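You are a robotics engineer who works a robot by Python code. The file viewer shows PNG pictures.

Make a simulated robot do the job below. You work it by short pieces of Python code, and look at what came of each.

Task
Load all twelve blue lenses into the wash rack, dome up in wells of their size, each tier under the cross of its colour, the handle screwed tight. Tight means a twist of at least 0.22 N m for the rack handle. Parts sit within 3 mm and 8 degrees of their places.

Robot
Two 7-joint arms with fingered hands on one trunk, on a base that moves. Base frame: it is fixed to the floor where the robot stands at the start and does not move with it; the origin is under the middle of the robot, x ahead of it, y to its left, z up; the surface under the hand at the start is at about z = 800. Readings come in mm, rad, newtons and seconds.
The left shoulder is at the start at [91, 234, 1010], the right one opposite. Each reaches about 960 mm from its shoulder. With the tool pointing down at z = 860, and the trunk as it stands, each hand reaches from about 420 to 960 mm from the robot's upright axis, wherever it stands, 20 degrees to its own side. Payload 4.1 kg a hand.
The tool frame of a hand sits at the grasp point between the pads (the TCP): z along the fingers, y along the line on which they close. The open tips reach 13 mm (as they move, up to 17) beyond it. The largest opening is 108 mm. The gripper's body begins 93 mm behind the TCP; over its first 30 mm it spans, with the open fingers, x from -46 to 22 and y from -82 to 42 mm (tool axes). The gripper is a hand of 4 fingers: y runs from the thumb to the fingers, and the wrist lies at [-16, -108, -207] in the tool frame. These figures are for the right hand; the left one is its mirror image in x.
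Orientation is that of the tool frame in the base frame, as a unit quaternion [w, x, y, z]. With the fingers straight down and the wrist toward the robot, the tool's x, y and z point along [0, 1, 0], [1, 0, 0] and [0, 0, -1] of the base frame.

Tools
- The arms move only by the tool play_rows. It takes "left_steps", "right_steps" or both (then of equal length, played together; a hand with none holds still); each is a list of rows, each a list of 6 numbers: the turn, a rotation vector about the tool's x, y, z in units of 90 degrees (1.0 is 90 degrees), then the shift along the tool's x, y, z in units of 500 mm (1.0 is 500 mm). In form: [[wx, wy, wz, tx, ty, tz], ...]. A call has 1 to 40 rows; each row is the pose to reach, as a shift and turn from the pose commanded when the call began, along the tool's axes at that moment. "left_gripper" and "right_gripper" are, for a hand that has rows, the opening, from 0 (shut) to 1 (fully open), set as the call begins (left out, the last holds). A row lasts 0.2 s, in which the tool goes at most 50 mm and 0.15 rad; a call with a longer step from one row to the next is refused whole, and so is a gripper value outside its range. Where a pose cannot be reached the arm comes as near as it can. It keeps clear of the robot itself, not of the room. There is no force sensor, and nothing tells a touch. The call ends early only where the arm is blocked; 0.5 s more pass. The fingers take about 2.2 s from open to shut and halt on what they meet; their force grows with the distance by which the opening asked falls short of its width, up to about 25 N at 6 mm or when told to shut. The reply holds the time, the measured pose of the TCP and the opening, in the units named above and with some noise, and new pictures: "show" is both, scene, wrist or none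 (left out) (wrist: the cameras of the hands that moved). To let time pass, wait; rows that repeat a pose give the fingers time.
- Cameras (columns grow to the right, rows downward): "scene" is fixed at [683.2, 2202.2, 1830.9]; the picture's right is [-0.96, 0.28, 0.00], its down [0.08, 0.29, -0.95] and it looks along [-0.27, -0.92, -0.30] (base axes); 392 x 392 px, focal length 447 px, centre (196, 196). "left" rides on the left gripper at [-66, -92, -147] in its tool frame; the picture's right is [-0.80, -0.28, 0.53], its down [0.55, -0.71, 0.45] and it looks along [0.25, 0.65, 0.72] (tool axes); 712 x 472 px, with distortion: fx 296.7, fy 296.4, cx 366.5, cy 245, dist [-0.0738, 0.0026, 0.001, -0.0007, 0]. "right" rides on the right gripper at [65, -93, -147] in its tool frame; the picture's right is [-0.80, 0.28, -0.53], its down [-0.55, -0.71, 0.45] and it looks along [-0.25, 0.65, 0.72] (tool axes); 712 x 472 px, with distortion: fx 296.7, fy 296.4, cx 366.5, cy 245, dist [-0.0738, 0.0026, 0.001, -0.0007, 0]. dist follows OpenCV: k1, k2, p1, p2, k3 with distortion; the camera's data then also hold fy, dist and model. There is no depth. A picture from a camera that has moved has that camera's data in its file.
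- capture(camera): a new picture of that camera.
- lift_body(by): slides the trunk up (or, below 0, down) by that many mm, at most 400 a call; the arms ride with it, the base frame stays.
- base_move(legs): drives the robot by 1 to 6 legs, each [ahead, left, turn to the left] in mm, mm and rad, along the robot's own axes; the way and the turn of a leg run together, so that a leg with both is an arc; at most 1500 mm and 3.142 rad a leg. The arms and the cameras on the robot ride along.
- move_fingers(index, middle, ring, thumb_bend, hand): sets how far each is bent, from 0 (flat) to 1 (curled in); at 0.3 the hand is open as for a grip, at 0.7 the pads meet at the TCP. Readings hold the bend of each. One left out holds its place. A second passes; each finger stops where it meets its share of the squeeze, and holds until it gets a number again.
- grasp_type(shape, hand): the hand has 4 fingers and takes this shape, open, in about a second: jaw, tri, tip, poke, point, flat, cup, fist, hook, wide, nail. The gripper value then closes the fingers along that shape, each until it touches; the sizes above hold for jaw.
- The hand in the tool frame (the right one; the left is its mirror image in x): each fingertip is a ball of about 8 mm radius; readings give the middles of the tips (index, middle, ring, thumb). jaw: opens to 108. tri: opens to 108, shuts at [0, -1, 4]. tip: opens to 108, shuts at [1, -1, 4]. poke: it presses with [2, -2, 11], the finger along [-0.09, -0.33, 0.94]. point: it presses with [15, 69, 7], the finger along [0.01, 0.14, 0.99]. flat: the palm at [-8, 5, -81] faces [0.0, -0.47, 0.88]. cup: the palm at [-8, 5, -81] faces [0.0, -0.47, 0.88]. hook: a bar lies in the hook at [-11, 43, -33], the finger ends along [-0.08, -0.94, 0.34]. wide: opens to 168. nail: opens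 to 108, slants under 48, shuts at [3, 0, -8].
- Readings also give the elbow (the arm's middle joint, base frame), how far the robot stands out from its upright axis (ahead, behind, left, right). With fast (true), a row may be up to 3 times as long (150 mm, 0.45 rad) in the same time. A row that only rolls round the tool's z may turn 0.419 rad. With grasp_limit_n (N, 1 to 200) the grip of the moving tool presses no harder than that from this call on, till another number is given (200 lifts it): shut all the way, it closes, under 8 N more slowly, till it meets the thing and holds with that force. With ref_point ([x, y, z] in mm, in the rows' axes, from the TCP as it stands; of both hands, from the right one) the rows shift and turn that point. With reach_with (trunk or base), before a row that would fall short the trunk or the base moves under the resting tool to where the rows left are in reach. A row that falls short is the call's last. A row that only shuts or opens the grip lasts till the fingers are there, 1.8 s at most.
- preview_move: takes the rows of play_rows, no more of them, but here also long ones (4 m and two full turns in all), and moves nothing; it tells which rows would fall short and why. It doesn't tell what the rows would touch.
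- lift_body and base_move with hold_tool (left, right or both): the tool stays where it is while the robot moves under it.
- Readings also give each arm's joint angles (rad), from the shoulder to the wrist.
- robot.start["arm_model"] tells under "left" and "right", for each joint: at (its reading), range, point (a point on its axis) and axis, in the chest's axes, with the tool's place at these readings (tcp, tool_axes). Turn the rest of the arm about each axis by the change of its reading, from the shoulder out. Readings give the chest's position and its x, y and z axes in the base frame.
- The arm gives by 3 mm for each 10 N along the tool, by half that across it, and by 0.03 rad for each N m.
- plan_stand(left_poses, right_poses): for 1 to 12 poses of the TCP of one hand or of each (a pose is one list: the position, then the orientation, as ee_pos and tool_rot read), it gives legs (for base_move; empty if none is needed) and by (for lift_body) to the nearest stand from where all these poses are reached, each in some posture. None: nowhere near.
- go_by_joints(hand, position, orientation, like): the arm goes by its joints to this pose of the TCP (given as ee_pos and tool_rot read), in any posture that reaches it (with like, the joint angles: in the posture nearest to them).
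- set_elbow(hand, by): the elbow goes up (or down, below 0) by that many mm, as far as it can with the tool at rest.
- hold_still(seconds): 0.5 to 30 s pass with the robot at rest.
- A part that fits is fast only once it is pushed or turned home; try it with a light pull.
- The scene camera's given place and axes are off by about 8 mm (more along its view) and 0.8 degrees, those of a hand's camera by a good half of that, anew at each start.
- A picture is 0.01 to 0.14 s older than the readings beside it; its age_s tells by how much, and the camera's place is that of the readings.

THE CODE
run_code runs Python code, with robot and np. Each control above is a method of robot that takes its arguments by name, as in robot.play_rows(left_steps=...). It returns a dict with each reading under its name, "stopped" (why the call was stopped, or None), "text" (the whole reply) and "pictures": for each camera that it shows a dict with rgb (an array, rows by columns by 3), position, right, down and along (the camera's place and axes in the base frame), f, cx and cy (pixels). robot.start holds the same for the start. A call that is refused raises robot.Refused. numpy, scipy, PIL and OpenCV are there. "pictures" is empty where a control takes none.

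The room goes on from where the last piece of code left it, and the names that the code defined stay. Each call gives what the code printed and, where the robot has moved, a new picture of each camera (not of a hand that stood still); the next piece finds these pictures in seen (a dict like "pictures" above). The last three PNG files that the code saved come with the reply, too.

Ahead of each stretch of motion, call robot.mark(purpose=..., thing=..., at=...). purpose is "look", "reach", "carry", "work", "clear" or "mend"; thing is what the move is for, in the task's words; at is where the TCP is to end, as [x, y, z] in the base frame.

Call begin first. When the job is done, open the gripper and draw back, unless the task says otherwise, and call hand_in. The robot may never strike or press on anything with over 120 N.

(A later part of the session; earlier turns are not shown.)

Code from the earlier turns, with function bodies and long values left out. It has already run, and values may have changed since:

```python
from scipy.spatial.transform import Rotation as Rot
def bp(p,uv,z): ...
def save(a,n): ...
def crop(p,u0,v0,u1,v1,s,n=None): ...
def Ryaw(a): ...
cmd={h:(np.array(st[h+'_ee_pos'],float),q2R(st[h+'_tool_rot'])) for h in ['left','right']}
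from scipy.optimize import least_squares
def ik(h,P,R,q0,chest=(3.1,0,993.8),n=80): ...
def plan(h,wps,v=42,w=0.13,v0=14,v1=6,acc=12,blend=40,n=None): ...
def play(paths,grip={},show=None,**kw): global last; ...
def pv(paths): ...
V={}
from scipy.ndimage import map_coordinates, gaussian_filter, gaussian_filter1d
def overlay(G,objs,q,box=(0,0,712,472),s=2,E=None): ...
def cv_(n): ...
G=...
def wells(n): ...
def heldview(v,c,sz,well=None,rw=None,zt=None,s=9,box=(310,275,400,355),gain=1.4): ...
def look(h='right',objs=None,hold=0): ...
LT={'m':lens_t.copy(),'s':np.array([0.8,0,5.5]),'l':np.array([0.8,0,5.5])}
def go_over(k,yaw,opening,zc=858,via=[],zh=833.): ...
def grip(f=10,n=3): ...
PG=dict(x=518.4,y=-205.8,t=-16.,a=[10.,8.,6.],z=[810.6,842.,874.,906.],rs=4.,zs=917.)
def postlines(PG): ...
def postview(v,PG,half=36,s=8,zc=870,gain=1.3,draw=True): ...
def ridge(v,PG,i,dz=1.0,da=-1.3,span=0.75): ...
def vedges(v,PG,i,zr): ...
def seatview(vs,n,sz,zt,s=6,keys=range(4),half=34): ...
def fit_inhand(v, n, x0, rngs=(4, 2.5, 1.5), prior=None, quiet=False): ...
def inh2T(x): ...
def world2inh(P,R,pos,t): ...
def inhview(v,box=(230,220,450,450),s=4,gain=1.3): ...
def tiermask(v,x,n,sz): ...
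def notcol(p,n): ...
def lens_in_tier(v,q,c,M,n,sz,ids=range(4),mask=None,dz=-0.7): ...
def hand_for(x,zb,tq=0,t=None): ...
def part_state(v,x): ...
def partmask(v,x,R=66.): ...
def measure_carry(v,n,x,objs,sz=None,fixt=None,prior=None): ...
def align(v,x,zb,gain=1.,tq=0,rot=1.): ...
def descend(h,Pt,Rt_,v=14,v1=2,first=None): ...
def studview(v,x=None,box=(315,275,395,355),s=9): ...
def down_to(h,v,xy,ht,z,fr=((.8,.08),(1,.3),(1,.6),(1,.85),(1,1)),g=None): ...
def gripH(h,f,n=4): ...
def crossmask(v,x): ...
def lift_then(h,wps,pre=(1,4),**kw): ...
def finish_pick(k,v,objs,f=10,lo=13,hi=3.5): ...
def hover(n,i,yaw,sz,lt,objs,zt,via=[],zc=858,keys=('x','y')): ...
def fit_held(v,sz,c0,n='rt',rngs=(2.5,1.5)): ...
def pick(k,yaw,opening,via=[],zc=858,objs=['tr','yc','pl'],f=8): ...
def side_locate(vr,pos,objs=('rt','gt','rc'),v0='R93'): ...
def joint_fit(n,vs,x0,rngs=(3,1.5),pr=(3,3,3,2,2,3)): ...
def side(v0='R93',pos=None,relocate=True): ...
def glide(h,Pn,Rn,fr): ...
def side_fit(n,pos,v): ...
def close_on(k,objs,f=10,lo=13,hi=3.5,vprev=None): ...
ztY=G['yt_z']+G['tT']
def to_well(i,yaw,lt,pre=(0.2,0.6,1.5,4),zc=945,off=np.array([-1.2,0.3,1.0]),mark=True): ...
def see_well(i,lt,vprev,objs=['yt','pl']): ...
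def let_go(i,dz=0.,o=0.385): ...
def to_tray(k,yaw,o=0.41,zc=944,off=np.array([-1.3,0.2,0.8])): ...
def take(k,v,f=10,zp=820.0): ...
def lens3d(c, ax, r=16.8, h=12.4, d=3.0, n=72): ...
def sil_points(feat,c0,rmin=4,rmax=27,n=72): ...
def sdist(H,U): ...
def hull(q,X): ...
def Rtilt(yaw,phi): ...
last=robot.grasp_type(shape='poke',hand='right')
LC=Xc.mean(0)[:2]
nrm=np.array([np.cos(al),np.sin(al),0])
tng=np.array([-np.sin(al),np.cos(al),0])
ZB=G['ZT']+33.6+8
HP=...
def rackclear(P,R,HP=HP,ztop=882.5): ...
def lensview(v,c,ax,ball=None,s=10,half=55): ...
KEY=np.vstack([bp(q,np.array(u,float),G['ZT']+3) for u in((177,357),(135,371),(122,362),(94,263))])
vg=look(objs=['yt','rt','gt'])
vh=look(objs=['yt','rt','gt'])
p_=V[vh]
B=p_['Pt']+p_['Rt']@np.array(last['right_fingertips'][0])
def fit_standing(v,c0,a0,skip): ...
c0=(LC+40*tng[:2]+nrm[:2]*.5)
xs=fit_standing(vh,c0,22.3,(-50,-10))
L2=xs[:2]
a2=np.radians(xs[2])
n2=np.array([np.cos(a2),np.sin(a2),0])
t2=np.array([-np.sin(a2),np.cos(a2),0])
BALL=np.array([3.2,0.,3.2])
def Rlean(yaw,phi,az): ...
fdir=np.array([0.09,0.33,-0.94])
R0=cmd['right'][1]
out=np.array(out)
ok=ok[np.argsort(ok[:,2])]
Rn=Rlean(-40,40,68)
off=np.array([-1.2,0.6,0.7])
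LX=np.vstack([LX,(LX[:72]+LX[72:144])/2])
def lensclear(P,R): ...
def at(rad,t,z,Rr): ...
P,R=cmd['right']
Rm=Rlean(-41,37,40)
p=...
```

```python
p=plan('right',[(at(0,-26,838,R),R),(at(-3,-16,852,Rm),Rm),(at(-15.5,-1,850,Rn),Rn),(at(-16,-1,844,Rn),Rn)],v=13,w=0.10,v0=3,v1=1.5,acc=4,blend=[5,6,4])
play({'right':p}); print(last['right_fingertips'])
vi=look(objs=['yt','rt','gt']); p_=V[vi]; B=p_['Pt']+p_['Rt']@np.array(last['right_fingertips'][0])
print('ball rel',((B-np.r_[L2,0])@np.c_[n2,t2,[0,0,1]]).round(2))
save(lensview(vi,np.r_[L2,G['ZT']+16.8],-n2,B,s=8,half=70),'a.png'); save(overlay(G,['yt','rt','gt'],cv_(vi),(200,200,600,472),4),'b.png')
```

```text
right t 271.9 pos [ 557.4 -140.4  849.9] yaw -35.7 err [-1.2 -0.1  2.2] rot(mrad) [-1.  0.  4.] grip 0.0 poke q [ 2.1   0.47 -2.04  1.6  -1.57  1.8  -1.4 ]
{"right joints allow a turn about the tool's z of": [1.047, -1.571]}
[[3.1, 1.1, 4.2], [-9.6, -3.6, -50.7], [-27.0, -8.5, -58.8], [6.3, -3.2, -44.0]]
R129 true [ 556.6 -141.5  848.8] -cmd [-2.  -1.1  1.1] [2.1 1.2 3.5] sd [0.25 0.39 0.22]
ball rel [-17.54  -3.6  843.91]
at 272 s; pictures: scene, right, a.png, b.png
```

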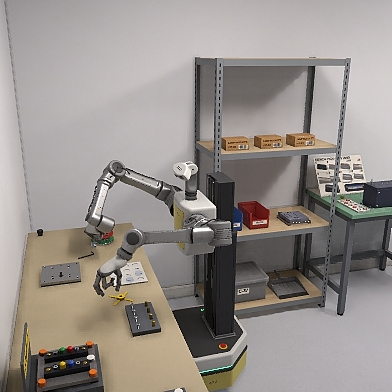

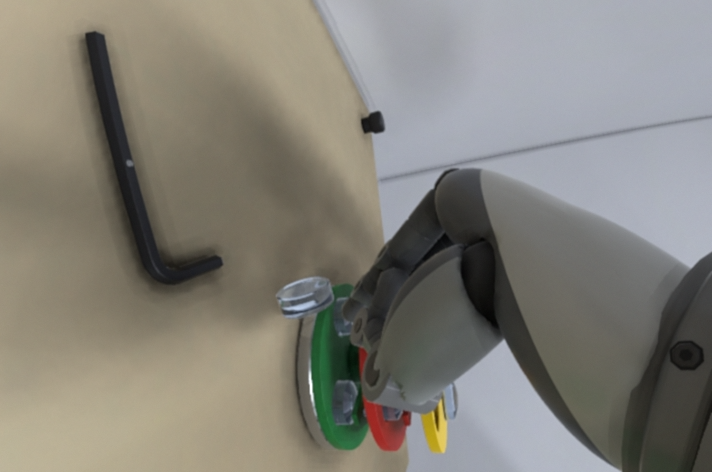

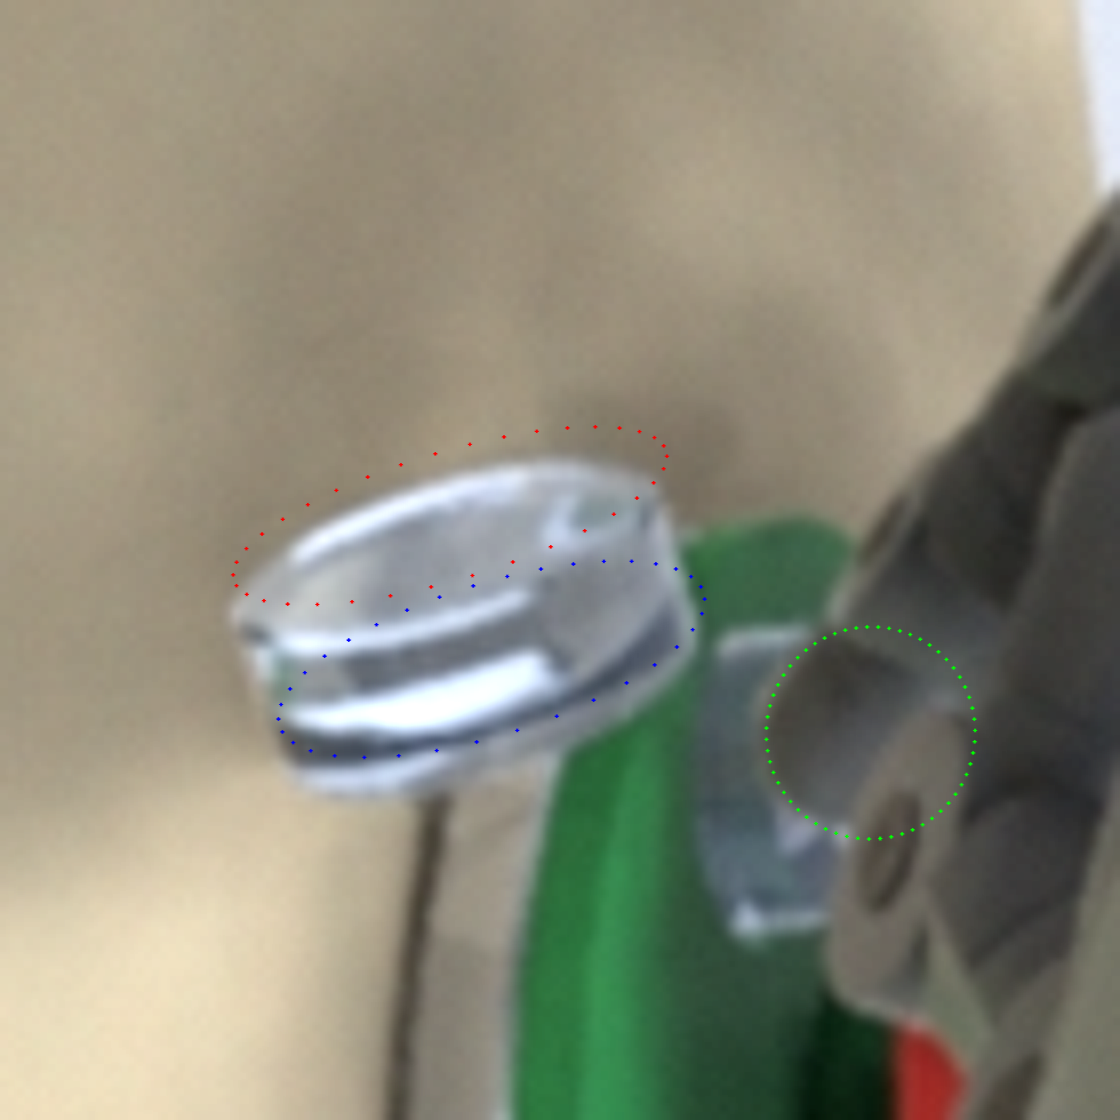

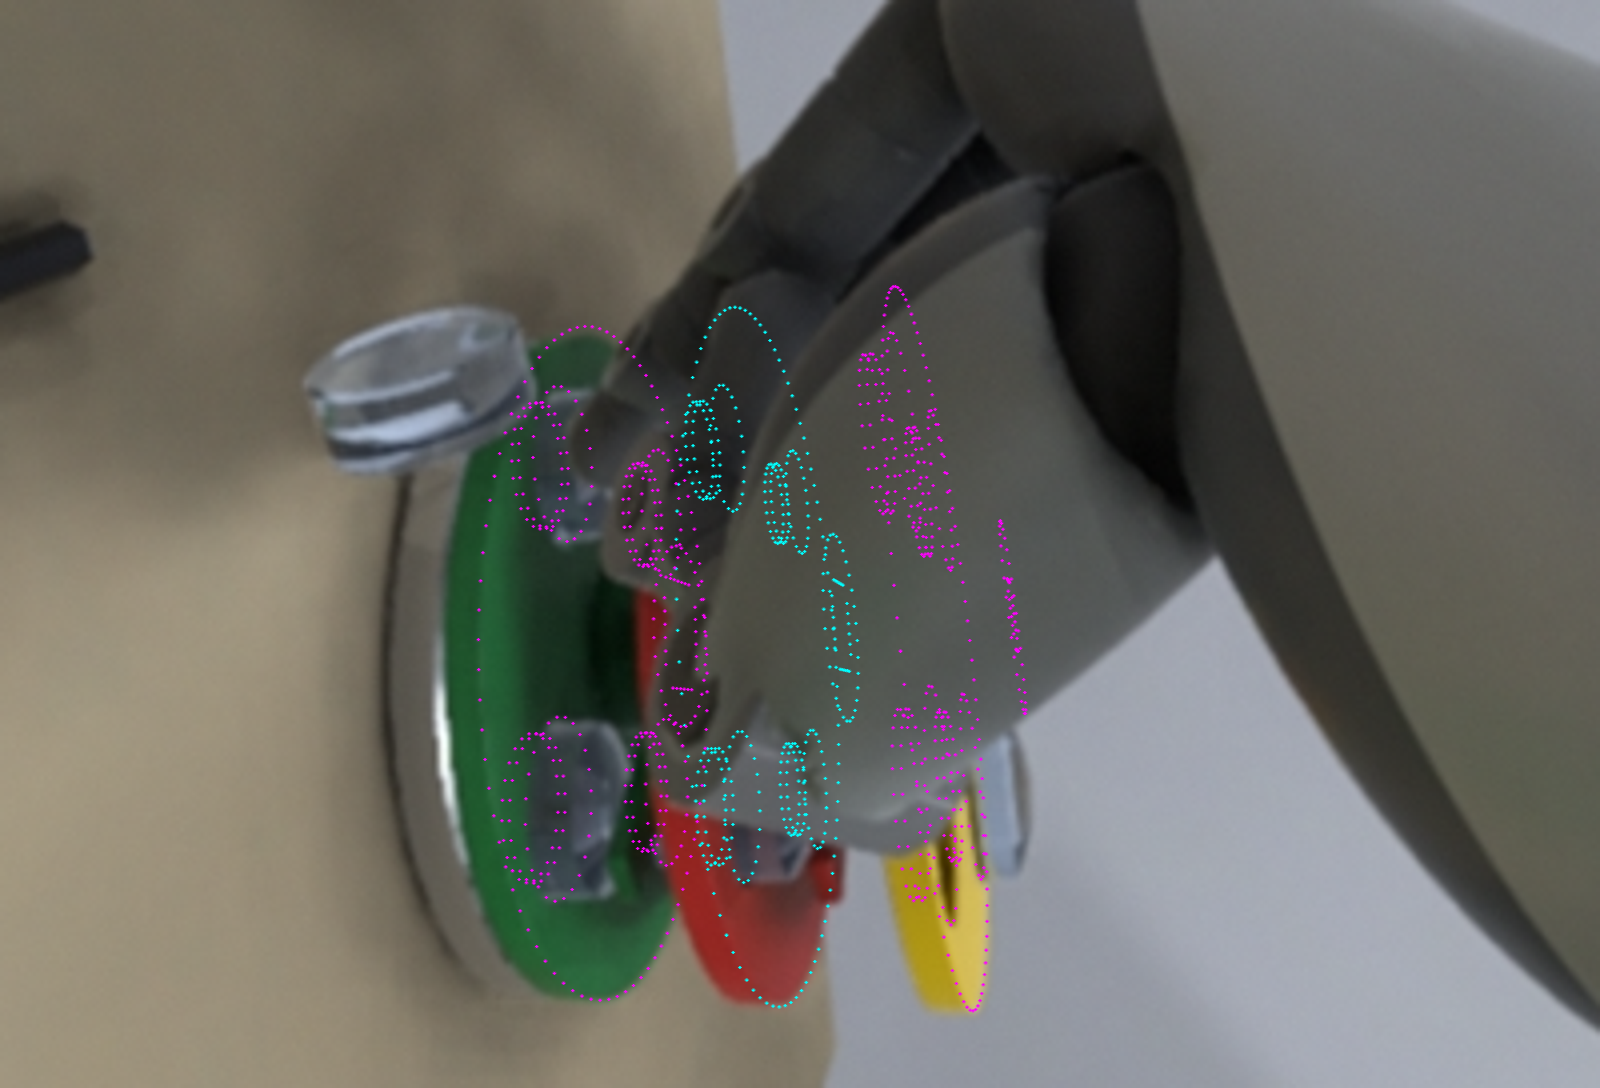

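```python
xs2=fit_standing(vi,L2-3*n2[:2],25.6,(999,999)); L3=xs2[:2]
print('ball rel',((B-np.r_[L3,0])@np.c_[n2,t2,[0,0,1]]).round(2), 'shift',((L3-L2)@np.c_[n2,t2][:2]).round(2))
a3=np.radians(xs2[2]); save(lensview(vi,np.r_[L3,G['ZT']+16.8],-np.array([np.cos(a3),np.sin(a3),0]),B,s=8,half=70),'a.png')
```

```text
R129 [ 569.85 -131.53   26.15] 0.38
ball rel [-15.43  -5.17 843.91] shift [-2.11  1.57]
at 272 s; pictures: a.png
```

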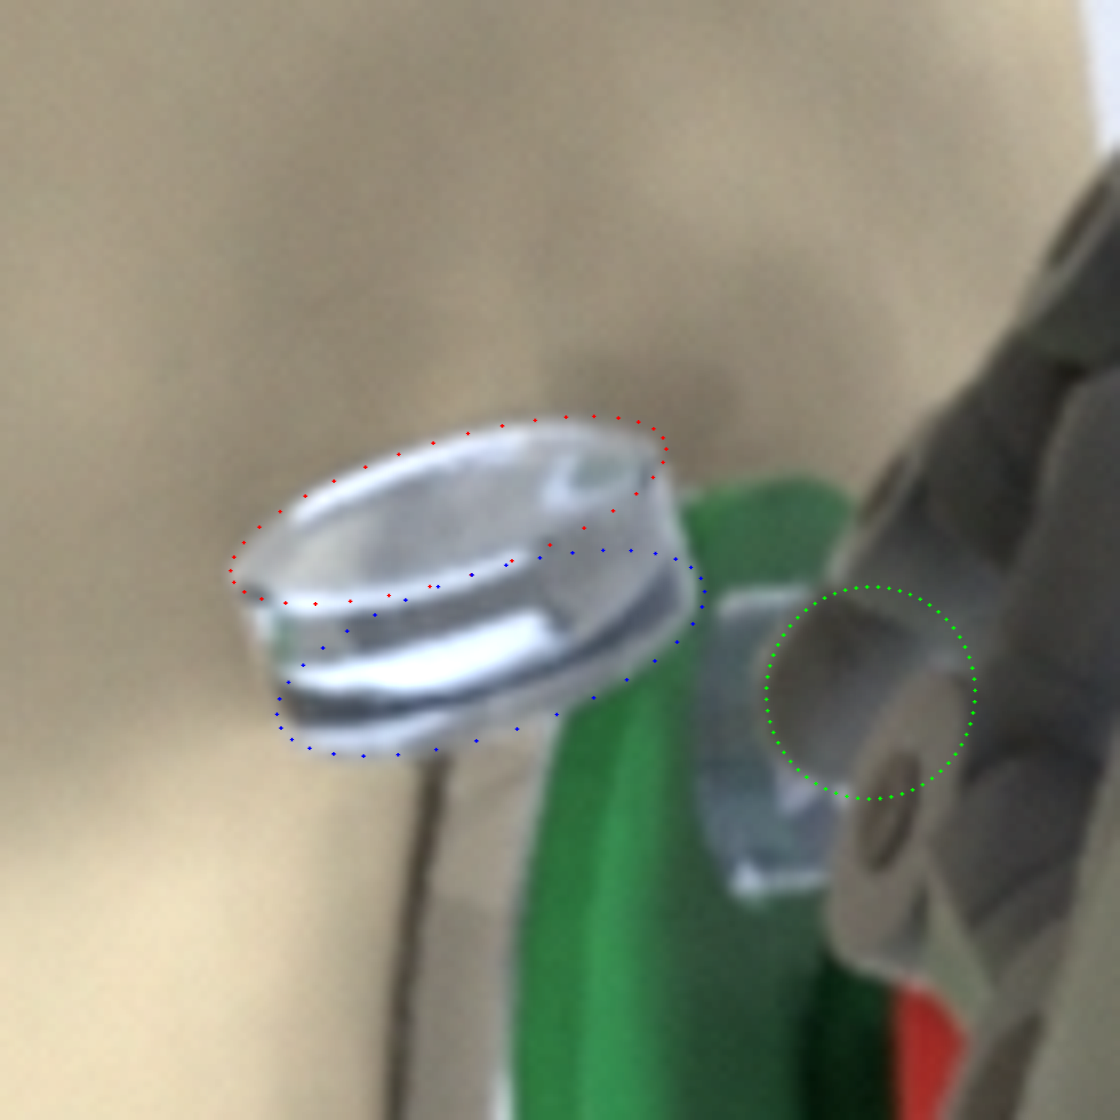

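```python
P,R=cmd['right']
way=[(-0.3,2,-1.5),(-0.5,3.3,-4),(-0.3,3.5,-6.2),(0.8,3.5,-6.8),(3,3.5,-6.7),(6,3.5,-5.9),(9.5,3.5,-5.1),(13,3.5,-4.6),(16.5,3.5,-4.5),(20,3.5,-4.7),(23,3.5,-5),(25.5,3.5,-5.3),(27,3.5,-5.4)]
p=[(P+n2*a+t2*b+[0,0,c],R) for a,b,c in way]
play({'right':p}); print(last['right_fingertips'])
vj=look(objs=['yt','rt','gt'])
save(np.clip(crop(V[vj],200,220,420,400,7)*1.5,0,255),'a.png')
```

```text
right t 274.9 pos [ 581.8 -125.4  843.8] yaw -35.9 err [0.4 0.1 1.5] rot(mrad) [-0.  2.  1.] grip 0.0 poke q [ 2.07  0.42 -2.04  1.48 -1.58  1.8  -1.46]
{"right joints allow a turn about the tool's z of": [1.047, -1.396]}
[[3.1, 1.1, 4.2], [-9.6, -3.6, -50.7], [-27.0, -8.5, -58.8], [6.3, -3.2, -44.0]]
R130 true [ 580.  -126.3  843. ] -cmd [-1.4 -0.8  0.7] [-1.6  3.3  0.1] sd [0.46 0.63 0.19]
at 275 s; pictures: scene, right, a.png
```

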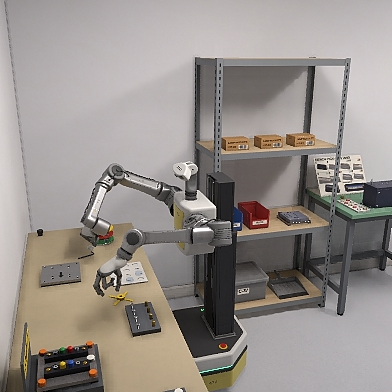

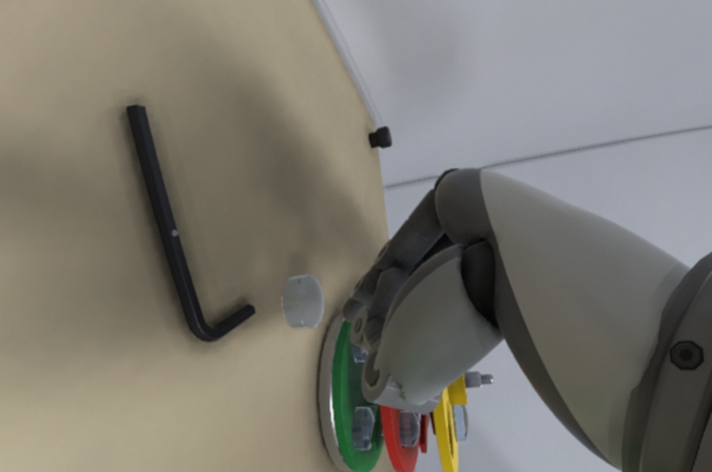

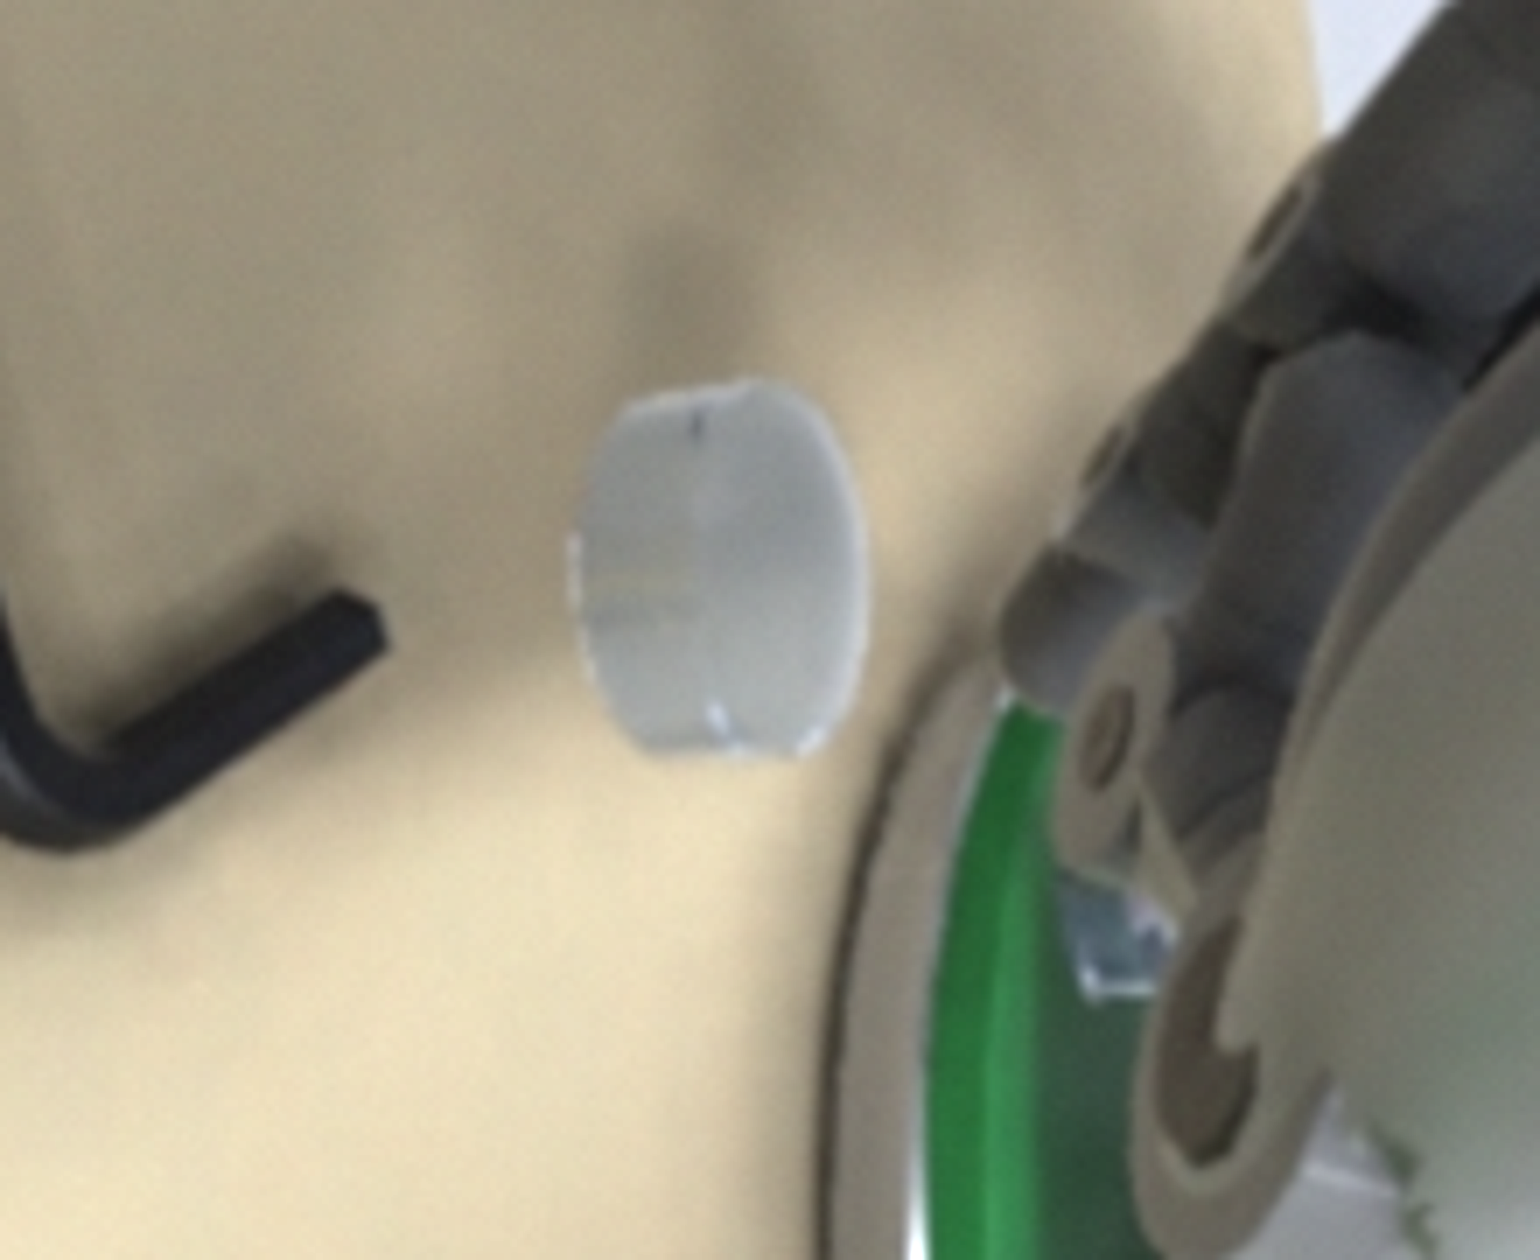

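```python
vk=look(objs=['yt','rt','gt'])
def fit_flat(v,c0,skips=(),rngs=(5,2.5),zb=None):
    p=V[v]; q=cv_(v); img=p['rgb'].astype(float); ft=(img[:,:,2]-img[:,:,0])/(img.sum(2)+1)*3; x=np.array(c0,float); zb=G['ZT'] if zb is None else zb
    mk=lambda x:lens3d(np.r_[x[:2],zb+6],[0,0,1.],16.8,12.,3.8)
    for rng in rngs:
        H=hull(q,mk(x))[:,0]; cc=H.mean(0); pts=[]
        for a in np.radians(np.arange(0,360,6)):
            if any(lo<=(np.degrees(a)+180)%360-180<=hi for lo,hi in skips): continue
            dr=np.array([np.cos(a),np.sin(a)]); s=np.arange(8,45,.5); r0=s[np.argmin(np.abs(sdist(H,cc+s[:,None]*dr)))]
            s=np.arange(r0-rng-2,r0+rng+2,.1); U=cc+s[:,None]*dr; g=gaussian_filter1d(map_coordinates(ft,[U[:,1],U[:,0]],order=1),7,order=1); g[np.abs(s-r0)>rng]=1; pts.append(U[np.argmin(g)])
        pts=np.array(pts); s=least_squares(lambda x:sdist(hull(q,mk(x)),pts)-0.3,x,loss='cauchy',f_scale=.5,diff_step=1e-4); x=s.x
    print(v,x.round(2),np.median(np.abs(s.fun)).round(2)); return x
c0=bp(cv_(vk),np.array([303.,301.]),G['ZT']+7)[0,:2]; print(c0)
LF=fit_flat(vk,c0); print('r',np.hypot(*(LF-[PG['x'],PG['y']])).round(1))
save(lensview(vk,np.r_[LF,G['ZT']+6],[0,0,1.],None,s=10,half=45),'a.png')
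HT3=np.array([(9.5,30,4,8),(-9,30,4.5,8),(-3,-31,2.7,8),(9.5,40,-20,9),(-9,40,-20,9),(-9,52,-48,10),(9.5,52,-48,10),(-3,-42,-18,10),(-13,-56,-50,11),(5,-56,-50,11),(-28,18,-40,9),(-28,-5,-38,9),(-42,-47,-95,9),(-42,35,-95,9)],float)
kp=np.vstack([KEY[0]*(1-a)+KEY[1]*a for a in np.linspace(0,1,15)])
for yaw in range(-70,10,10):
    Rr=Ryaw(yaw); P_=np.r_[LF,814.6]; X=P_+HT3[:3,:3]@Rr.T
    print(yaw,'rack',rackclear(P_,Rr,HT3).min().round(1),rackclear(P_,Rr,HT3).argmin(),'key',(np.linalg.norm(X[:,None,:2]-kp[None,:,:2],axis=2).min()-11.5).round(1))
```

```text
R131 true [ 580.1 -125.3  843. ] -cmd [-1.3  0.2  0.7] [-1.7  4.  -0.1] sd [0.39 0.56 0.18]
[ 590.23149471 -119.13009052]
R131 [ 590.38 -122.22] 0.35
r 110.0
-70 rack 4.0 10 key 10.3
-60 rack 5.2 10 key 15.1
-50 rack 7.7 10 key 20.3
-40 rack 9.2 11 key 25.8
-30 rack 8.7 11 key 31.1
-20 rack 9.4 11 key 36.4
-10 rack 6.8 8 key 41.3
0 rack -2.7 8 key 38.7
at 275 s; pictures: a.png
```

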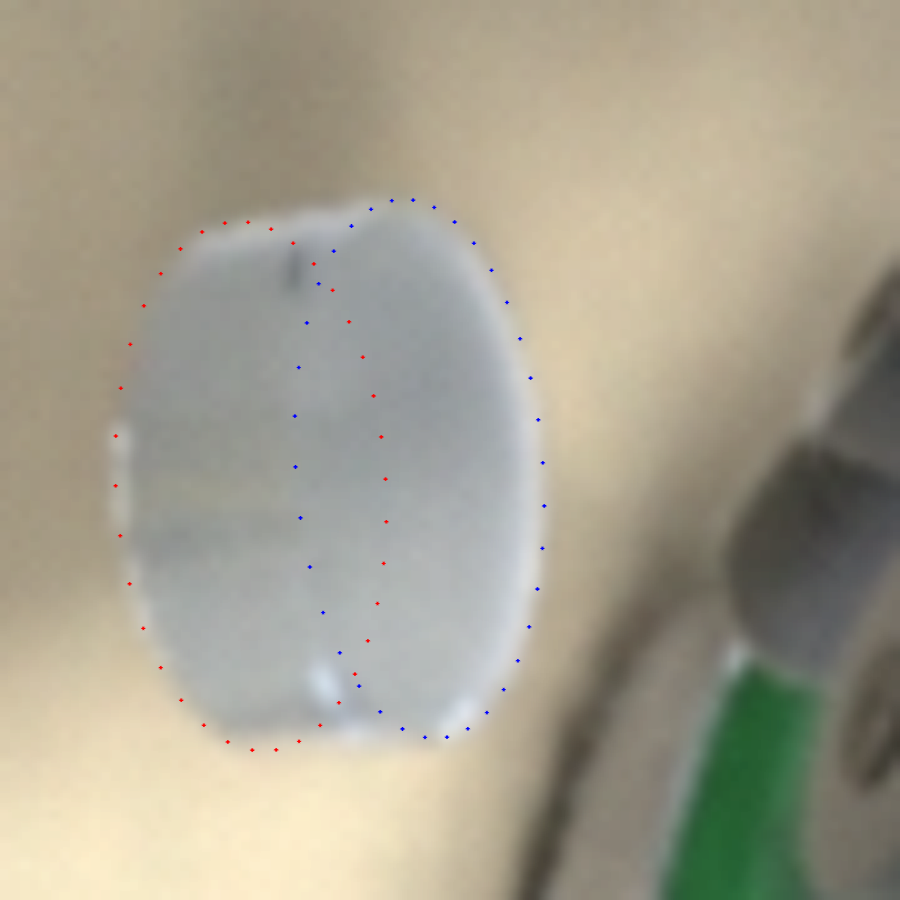

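```python
Rg=Ryaw(-30); P,R=cmd['right']; off=np.array([-1.4,0.3,1.0])
robot.mark(purpose='mend',thing='blue lens',at=[float(LF[0]),float(LF[1]),816.])
Pu=np.r_[LF+[3,4],868]-off
p=plan('right',[(Pu,Rg)],v=30,w=0.125,v0=8,v1=5,acc=10)
print([rackclear(a+off,b).min().round(0) for a,b in p])
assert pv({'right':p}); play({'right':p})
last=robot.grasp_type(shape='tri',hand='right'); print(last['right_fingertips'],last['right_grip_width'])
vm=look(objs=['yt','rt','gt']); LF2=fit_flat(vm,LF)
save(lensview(vm,np.r_[LF2,G['ZT']+6],[0,0,1.],None,s=10,half=45),'a.png')
```

```text
[np.float64(30.0), np.float64(29.0), np.float64(27.0), np.float64(26.0), np.float64(25.0), np.float64(24.0), np.float64(24.0), np.float64(24.0), np.float64(24.0)]
9 rows OK
right t 277.2 pos [ 592.8 -115.9  869.2] yaw -30.0 err [-2.   2.6  2.2] rot(mrad) [-2.  3.  0.] grip 0.0 poke q [ 2.07  0.88 -1.86  1.84 -1.72  1.33 -1.25]
{"right joints allow a turn about the tool's z of": [4.887, -1.222]}
[[9.4, 59.8, 3.6], [-9.8, 57.5, 4.8], [-27.0, -8.5, -58.8], [-6.6, -56.9, 3.3]] 104.0
R132 true [ 593.1 -117.5  867.6] -cmd [-1.7  1.   0.6] [-1.6  0.  -0.8] sd [0.23 0.32 0.31]
R132 [ 591.71 -123.72] 0.36
at 278 s; pictures: scene, right, a.png
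```

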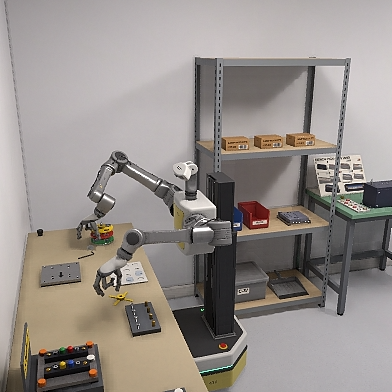

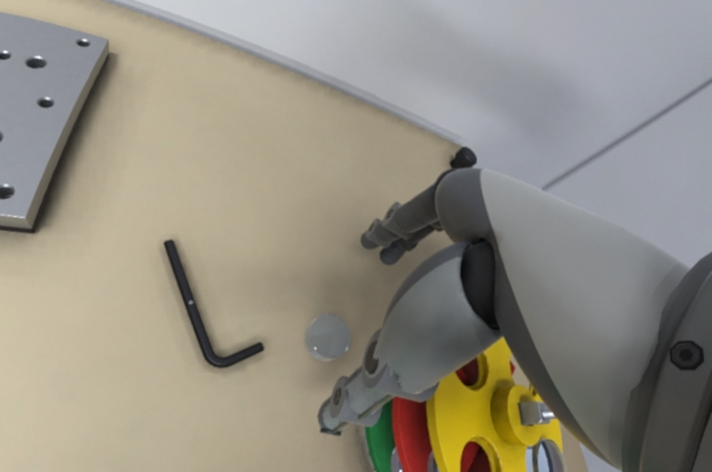

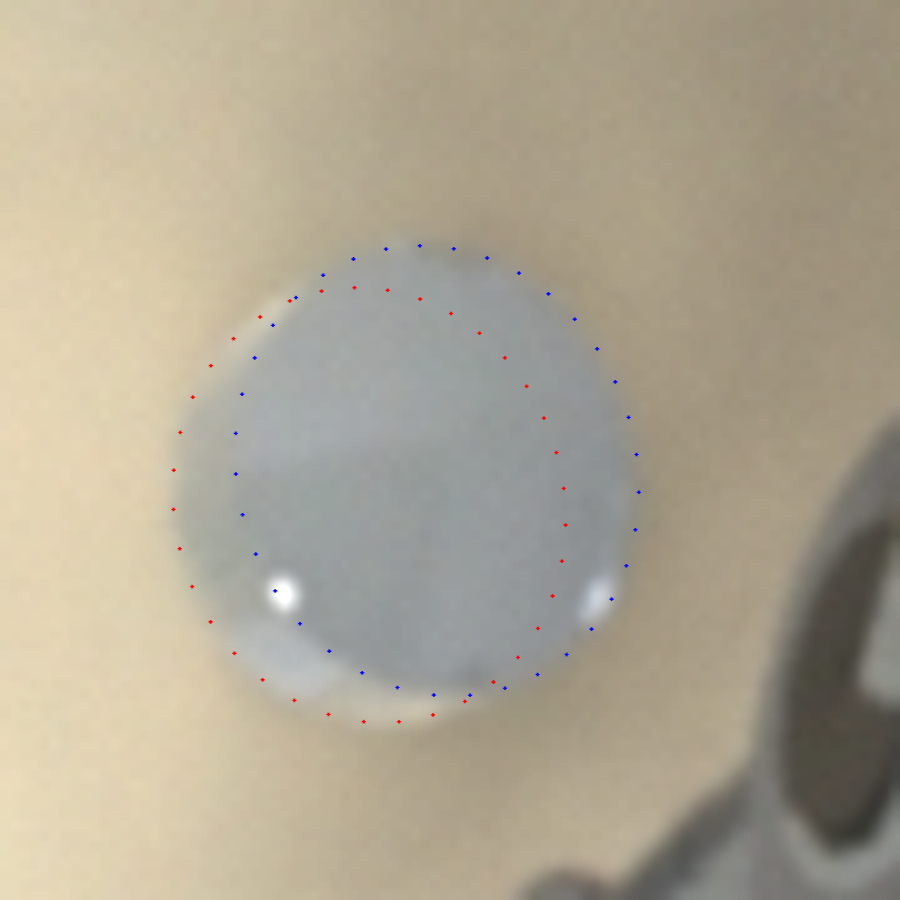

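```python
LF=LF2; P,R=cmd['right']; p_=V[vm]; d=np.r_[LF-(p_['Pt']+p_['Rt']@LT['l'])[:2],829-p_['Pt'][2]]
p=[(P+np.r_[d[:2]*a,d[2]*f],R) for a,f in((.15,.04),(.4,.15),(.65,.33),(.85,.55),(1,.75),(1,.9),(1,.98),(1,1))]
play({'right':p},grip={'right':0.41}); print(last['right_fingertips'])
vn=look(objs=['yt','rt','gt']); LF2=fit_flat(vn,LF,skips=[(50,110)])
p_=V[vn]; print('lens in tool',((np.r_[LF2,G['ZT']+12]-p_['Pt'])@p_['Rt']).round(2),'rack',rackclear(p_['Pt'],p_['Rt'],HT3).min().round(1))
save(lensview(vn,np.r_[LF2,G['ZT']+6],[0,0,1.],None,s=10,half=45),'a.png')
```

```text
right t 280.0 pos [ 591.9 -125.9  830.8] yaw -30.0 err [-1.6 -0.6  2.4] rot(mrad) [-2.  3.  0.] grip 44.1 tri q [ 2.03  0.86 -1.9   1.87 -1.78  1.28 -1.19]
{"right joints allow a turn about the tool's z of": [5.061, -1.222]}
[[9.7, 28.9, 3.8], [-9.7, 28.8, 3.9], [-26.6, -8.9, -60.6], [-1.8, -29.6, 3.0]]
R133 true [ 594.2 -125.5  829.4] -cmd [ 0.6 -0.2  1. ] [-3.6  2.1  0.5] sd [0.41 0.43 0.38]
R133 [ 592.97 -123.59] 0.34
lens in tool [ 1.16 -2.01 17.64] rack 9.0
at 280 s; pictures: scene, right, a.png
```

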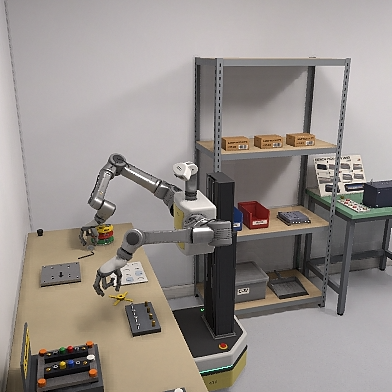

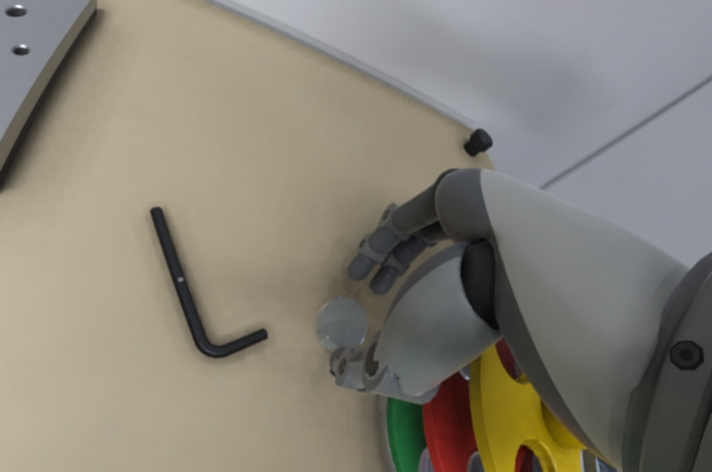

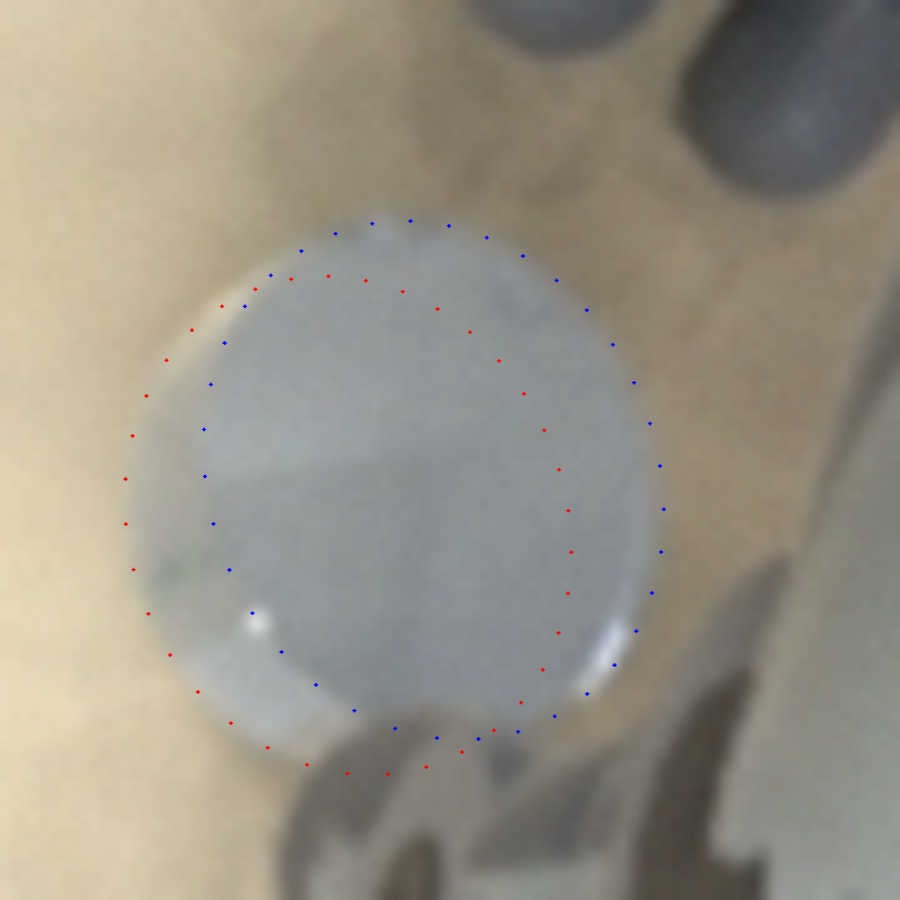

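```python
LF=LF2; P,R=cmd['right']; d=np.r_[(LF-(p_['Pt']+p_['Rt']@LT['l'])[:2])*0.85,0]; dz=815.2-p_['Pt'][2]; print(d,dz)
play({'right':[(P+d*a+[0,0,dz*f_],R) for a,f_ in((.8,.1),(1,.4),(1,.75),(1,.95),(1,1))]}); print(last['right_fingertips'])
vo=look(objs=['yt','rt','gt','pl']); LF2=fit_flat(vo,LF,skips=[(40,120),(-20,40)],rngs=(3,2))
p_=V[vo]; c=((np.r_[LF2,G['ZT']+12]-p_['Pt'])@p_['Rt']); print('lens in tool',c.round(2))
save(np.hstack([lensview(vo,np.r_[LF2,G['ZT']+6],[0,0,1.],None,s=9,half=40),heldview(vo,c,'l')]),'a.png')
```

```text
[-0.88548421  1.20286572  0.        ] -14.182025992747526
right t 281.3 pos [ 591.8 -122.8  815.8] yaw -30.0 err [-0.9  1.3  1.6] rot(mrad) [-2.  3.  0.] grip 43.5 tri q [ 2.    0.84 -1.91  1.87 -1.8   1.28 -1.16]
{"right joints allow a turn about the tool's z of": [4.887, -1.222]}
[[9.1, 29.3, 4.0], [-10.3, 30.3, 4.2], [-26.9, -8.6, -58.6], [-3.5, -30.3, 2.9]]
R134 true [ 591.2 -123.5  815.2] -cmd [-1.5  0.6  0.9] [1.9 0.9 0.4] sd [0.34 0.18 0.25]
R134 [ 591.49 -123.67] 0.19
lens in tool [0.03 0.35 3.41]
at 281 s; pictures: scene, right, a.png
```

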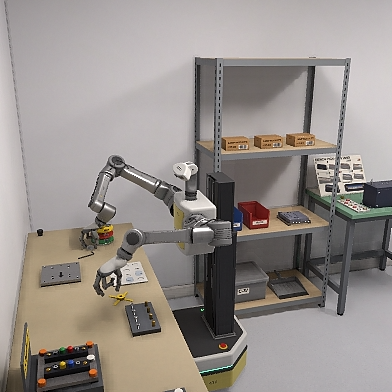

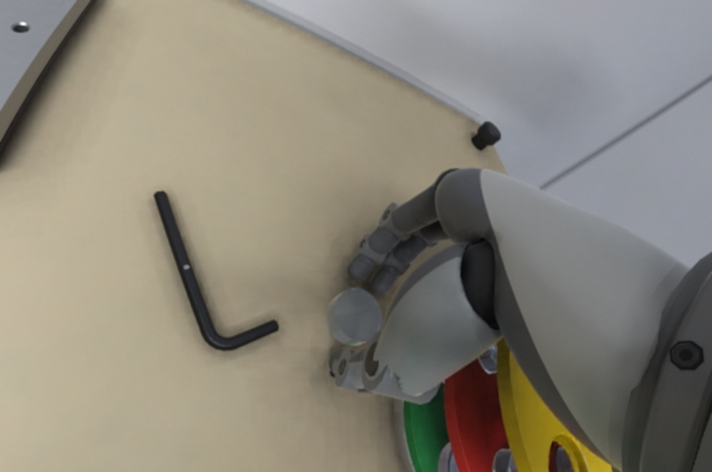

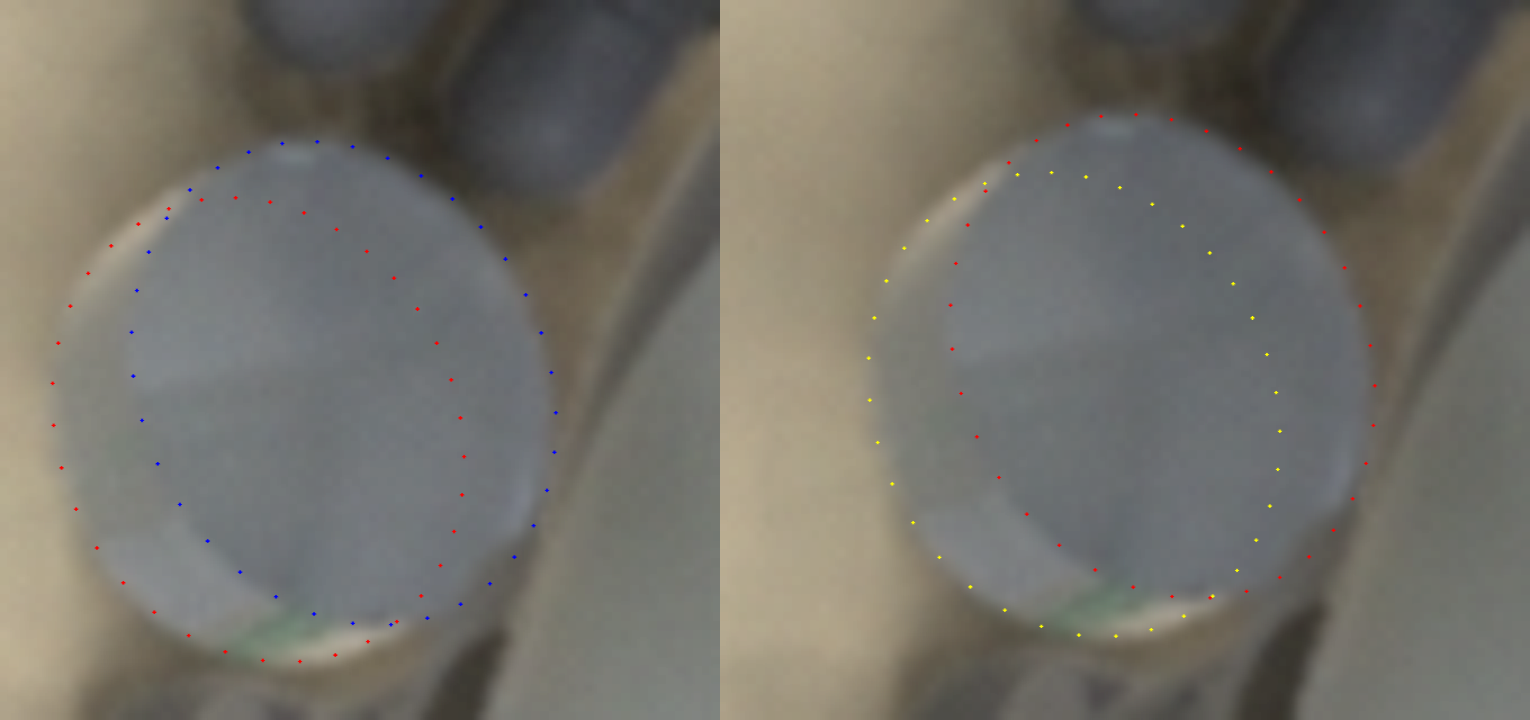

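```python
P,R=cmd['right']
play({'right':[(P+[0.3,-0.2,0.5],R)]*3},grip={'right':0},grasp_limit_n=8); print(last['right_fingertips'])
v1=look(objs=['yt','rt','gt','pl']); p_=V[v1]; lt=np.array([0.5,-0.2,p_['Pt'][2]-G['ZT']-12]); print(lt)
save(np.hstack([heldview(vo,c,'l'),heldview(v1,lt,'l')]),'a.png')
```

```text
right t 283.2 pos [ 591.2 -124.6  815.6] yaw -30.0 err [-1.8 -0.3  0.9] rot(mrad) [-2.  3.  0.] grip 27.1 tri q [ 2.    0.84 -1.91  1.87 -1.8   1.28 -1.16]
{"right joints allow a turn about the tool's z of": [4.887, -1.222]}
[[8.8, 19.7, 4.1], [-8.4, 21.9, 4.1], [-26.9, -6.9, -67.4], [-1.2, -22.2, 3.4]]
R135 true [ 591.5 -124.5  815.3] -cmd [-1.4 -0.2  0.6] [2.  1.  0.3] sd [0.31 0.19 0.27]
[ 0.5        -0.2         3.60520699]
at 283 s; pictures: scene, right, a.png
```

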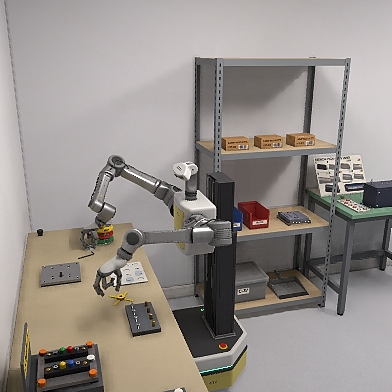

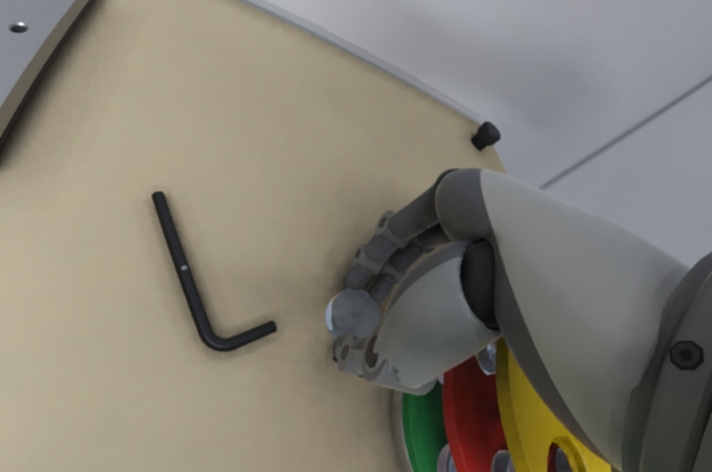

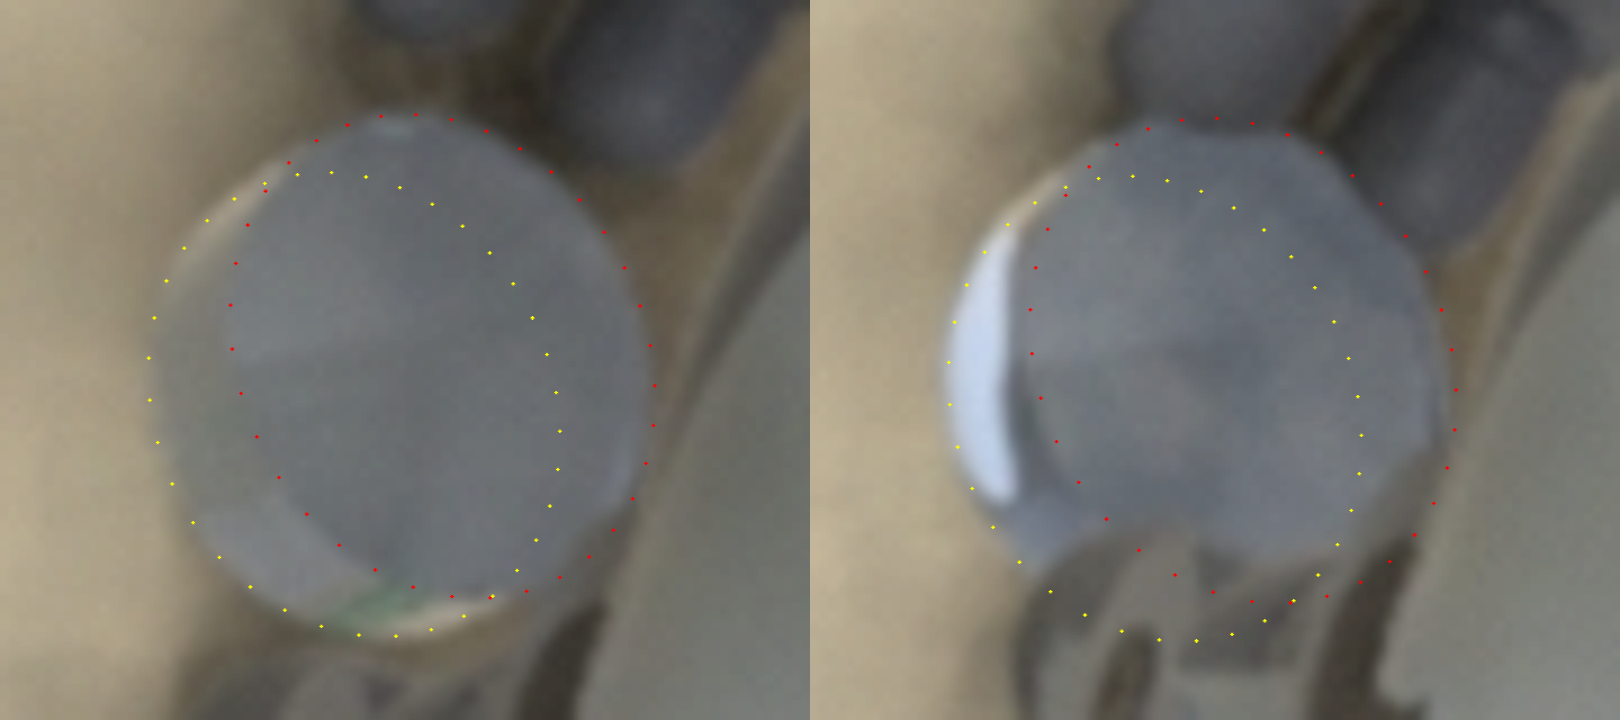

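```python
lt=np.array([1.2,0.1,3.6]); w=wells('yt')[0]; P,R=cmd['right']; Ph=np.r_[w-(R@lt)[:2],ztY+20.5]-np.array([-1.5,-0.2,0.8])
robot.mark(purpose='carry',thing='blue lens',at=[555.1,-183.9,897.])
p=lift_then('right',[(np.r_[P[:2],916],R),(np.r_[Ph[:2],918],R),(Ph,R)],pre=(0.3,1,3),v=30,v0=6,v1=1.5,acc=6,blend=[18,12])
print([tuple(a.round(0).astype(int).tolist()) for a,b in p])
assert pv({'right':p}); play({'right':p})
v,lt2=see_well(0,lt,v1)
```

```text
[(593, -124, 815), (593, -124, 816), (593, -124, 818), (593, -124, 825), (593, -124, 838), (593, -124, 857), (593, -124, 883), (591, -127, 910), (580, -146, 917), (570, -162, 917), (561, -176, 918), (557, -184, 912), (556, -185, 905), (556, -185, 902)]
14 rows OK
right t 286.5 pos [ 555.6 -186.3  903.4] yaw -30.0 err [-0.3 -1.6  1.5] rot(mrad) [-2.  3.  0.] grip 26.2 tri q [ 2.15  1.1  -1.89  2.01 -1.7   1.34 -1.32]
{"right joints allow a turn about the tool's z of": [4.887, -1.222]}
R136 true [ 555.6 -186.8  901.7] -cmd [-0.3 -2.1 -0.2] [4.6 1.2 5.5] sd [0.15 0.14 0.17]
R136 held [ 1.75 -0.37  3.6 ] 29 0.34
lens-well [ 1.21 -1.91  6.5 ] [[8.8, 19.7, 4.1], [-8.8, 22.2, 5.0], [-26.5, -4.8, -71.4], [-1.2, -22.2, 3.4]]
at 287 s; pictures: scene, right, a.png, b.png
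```

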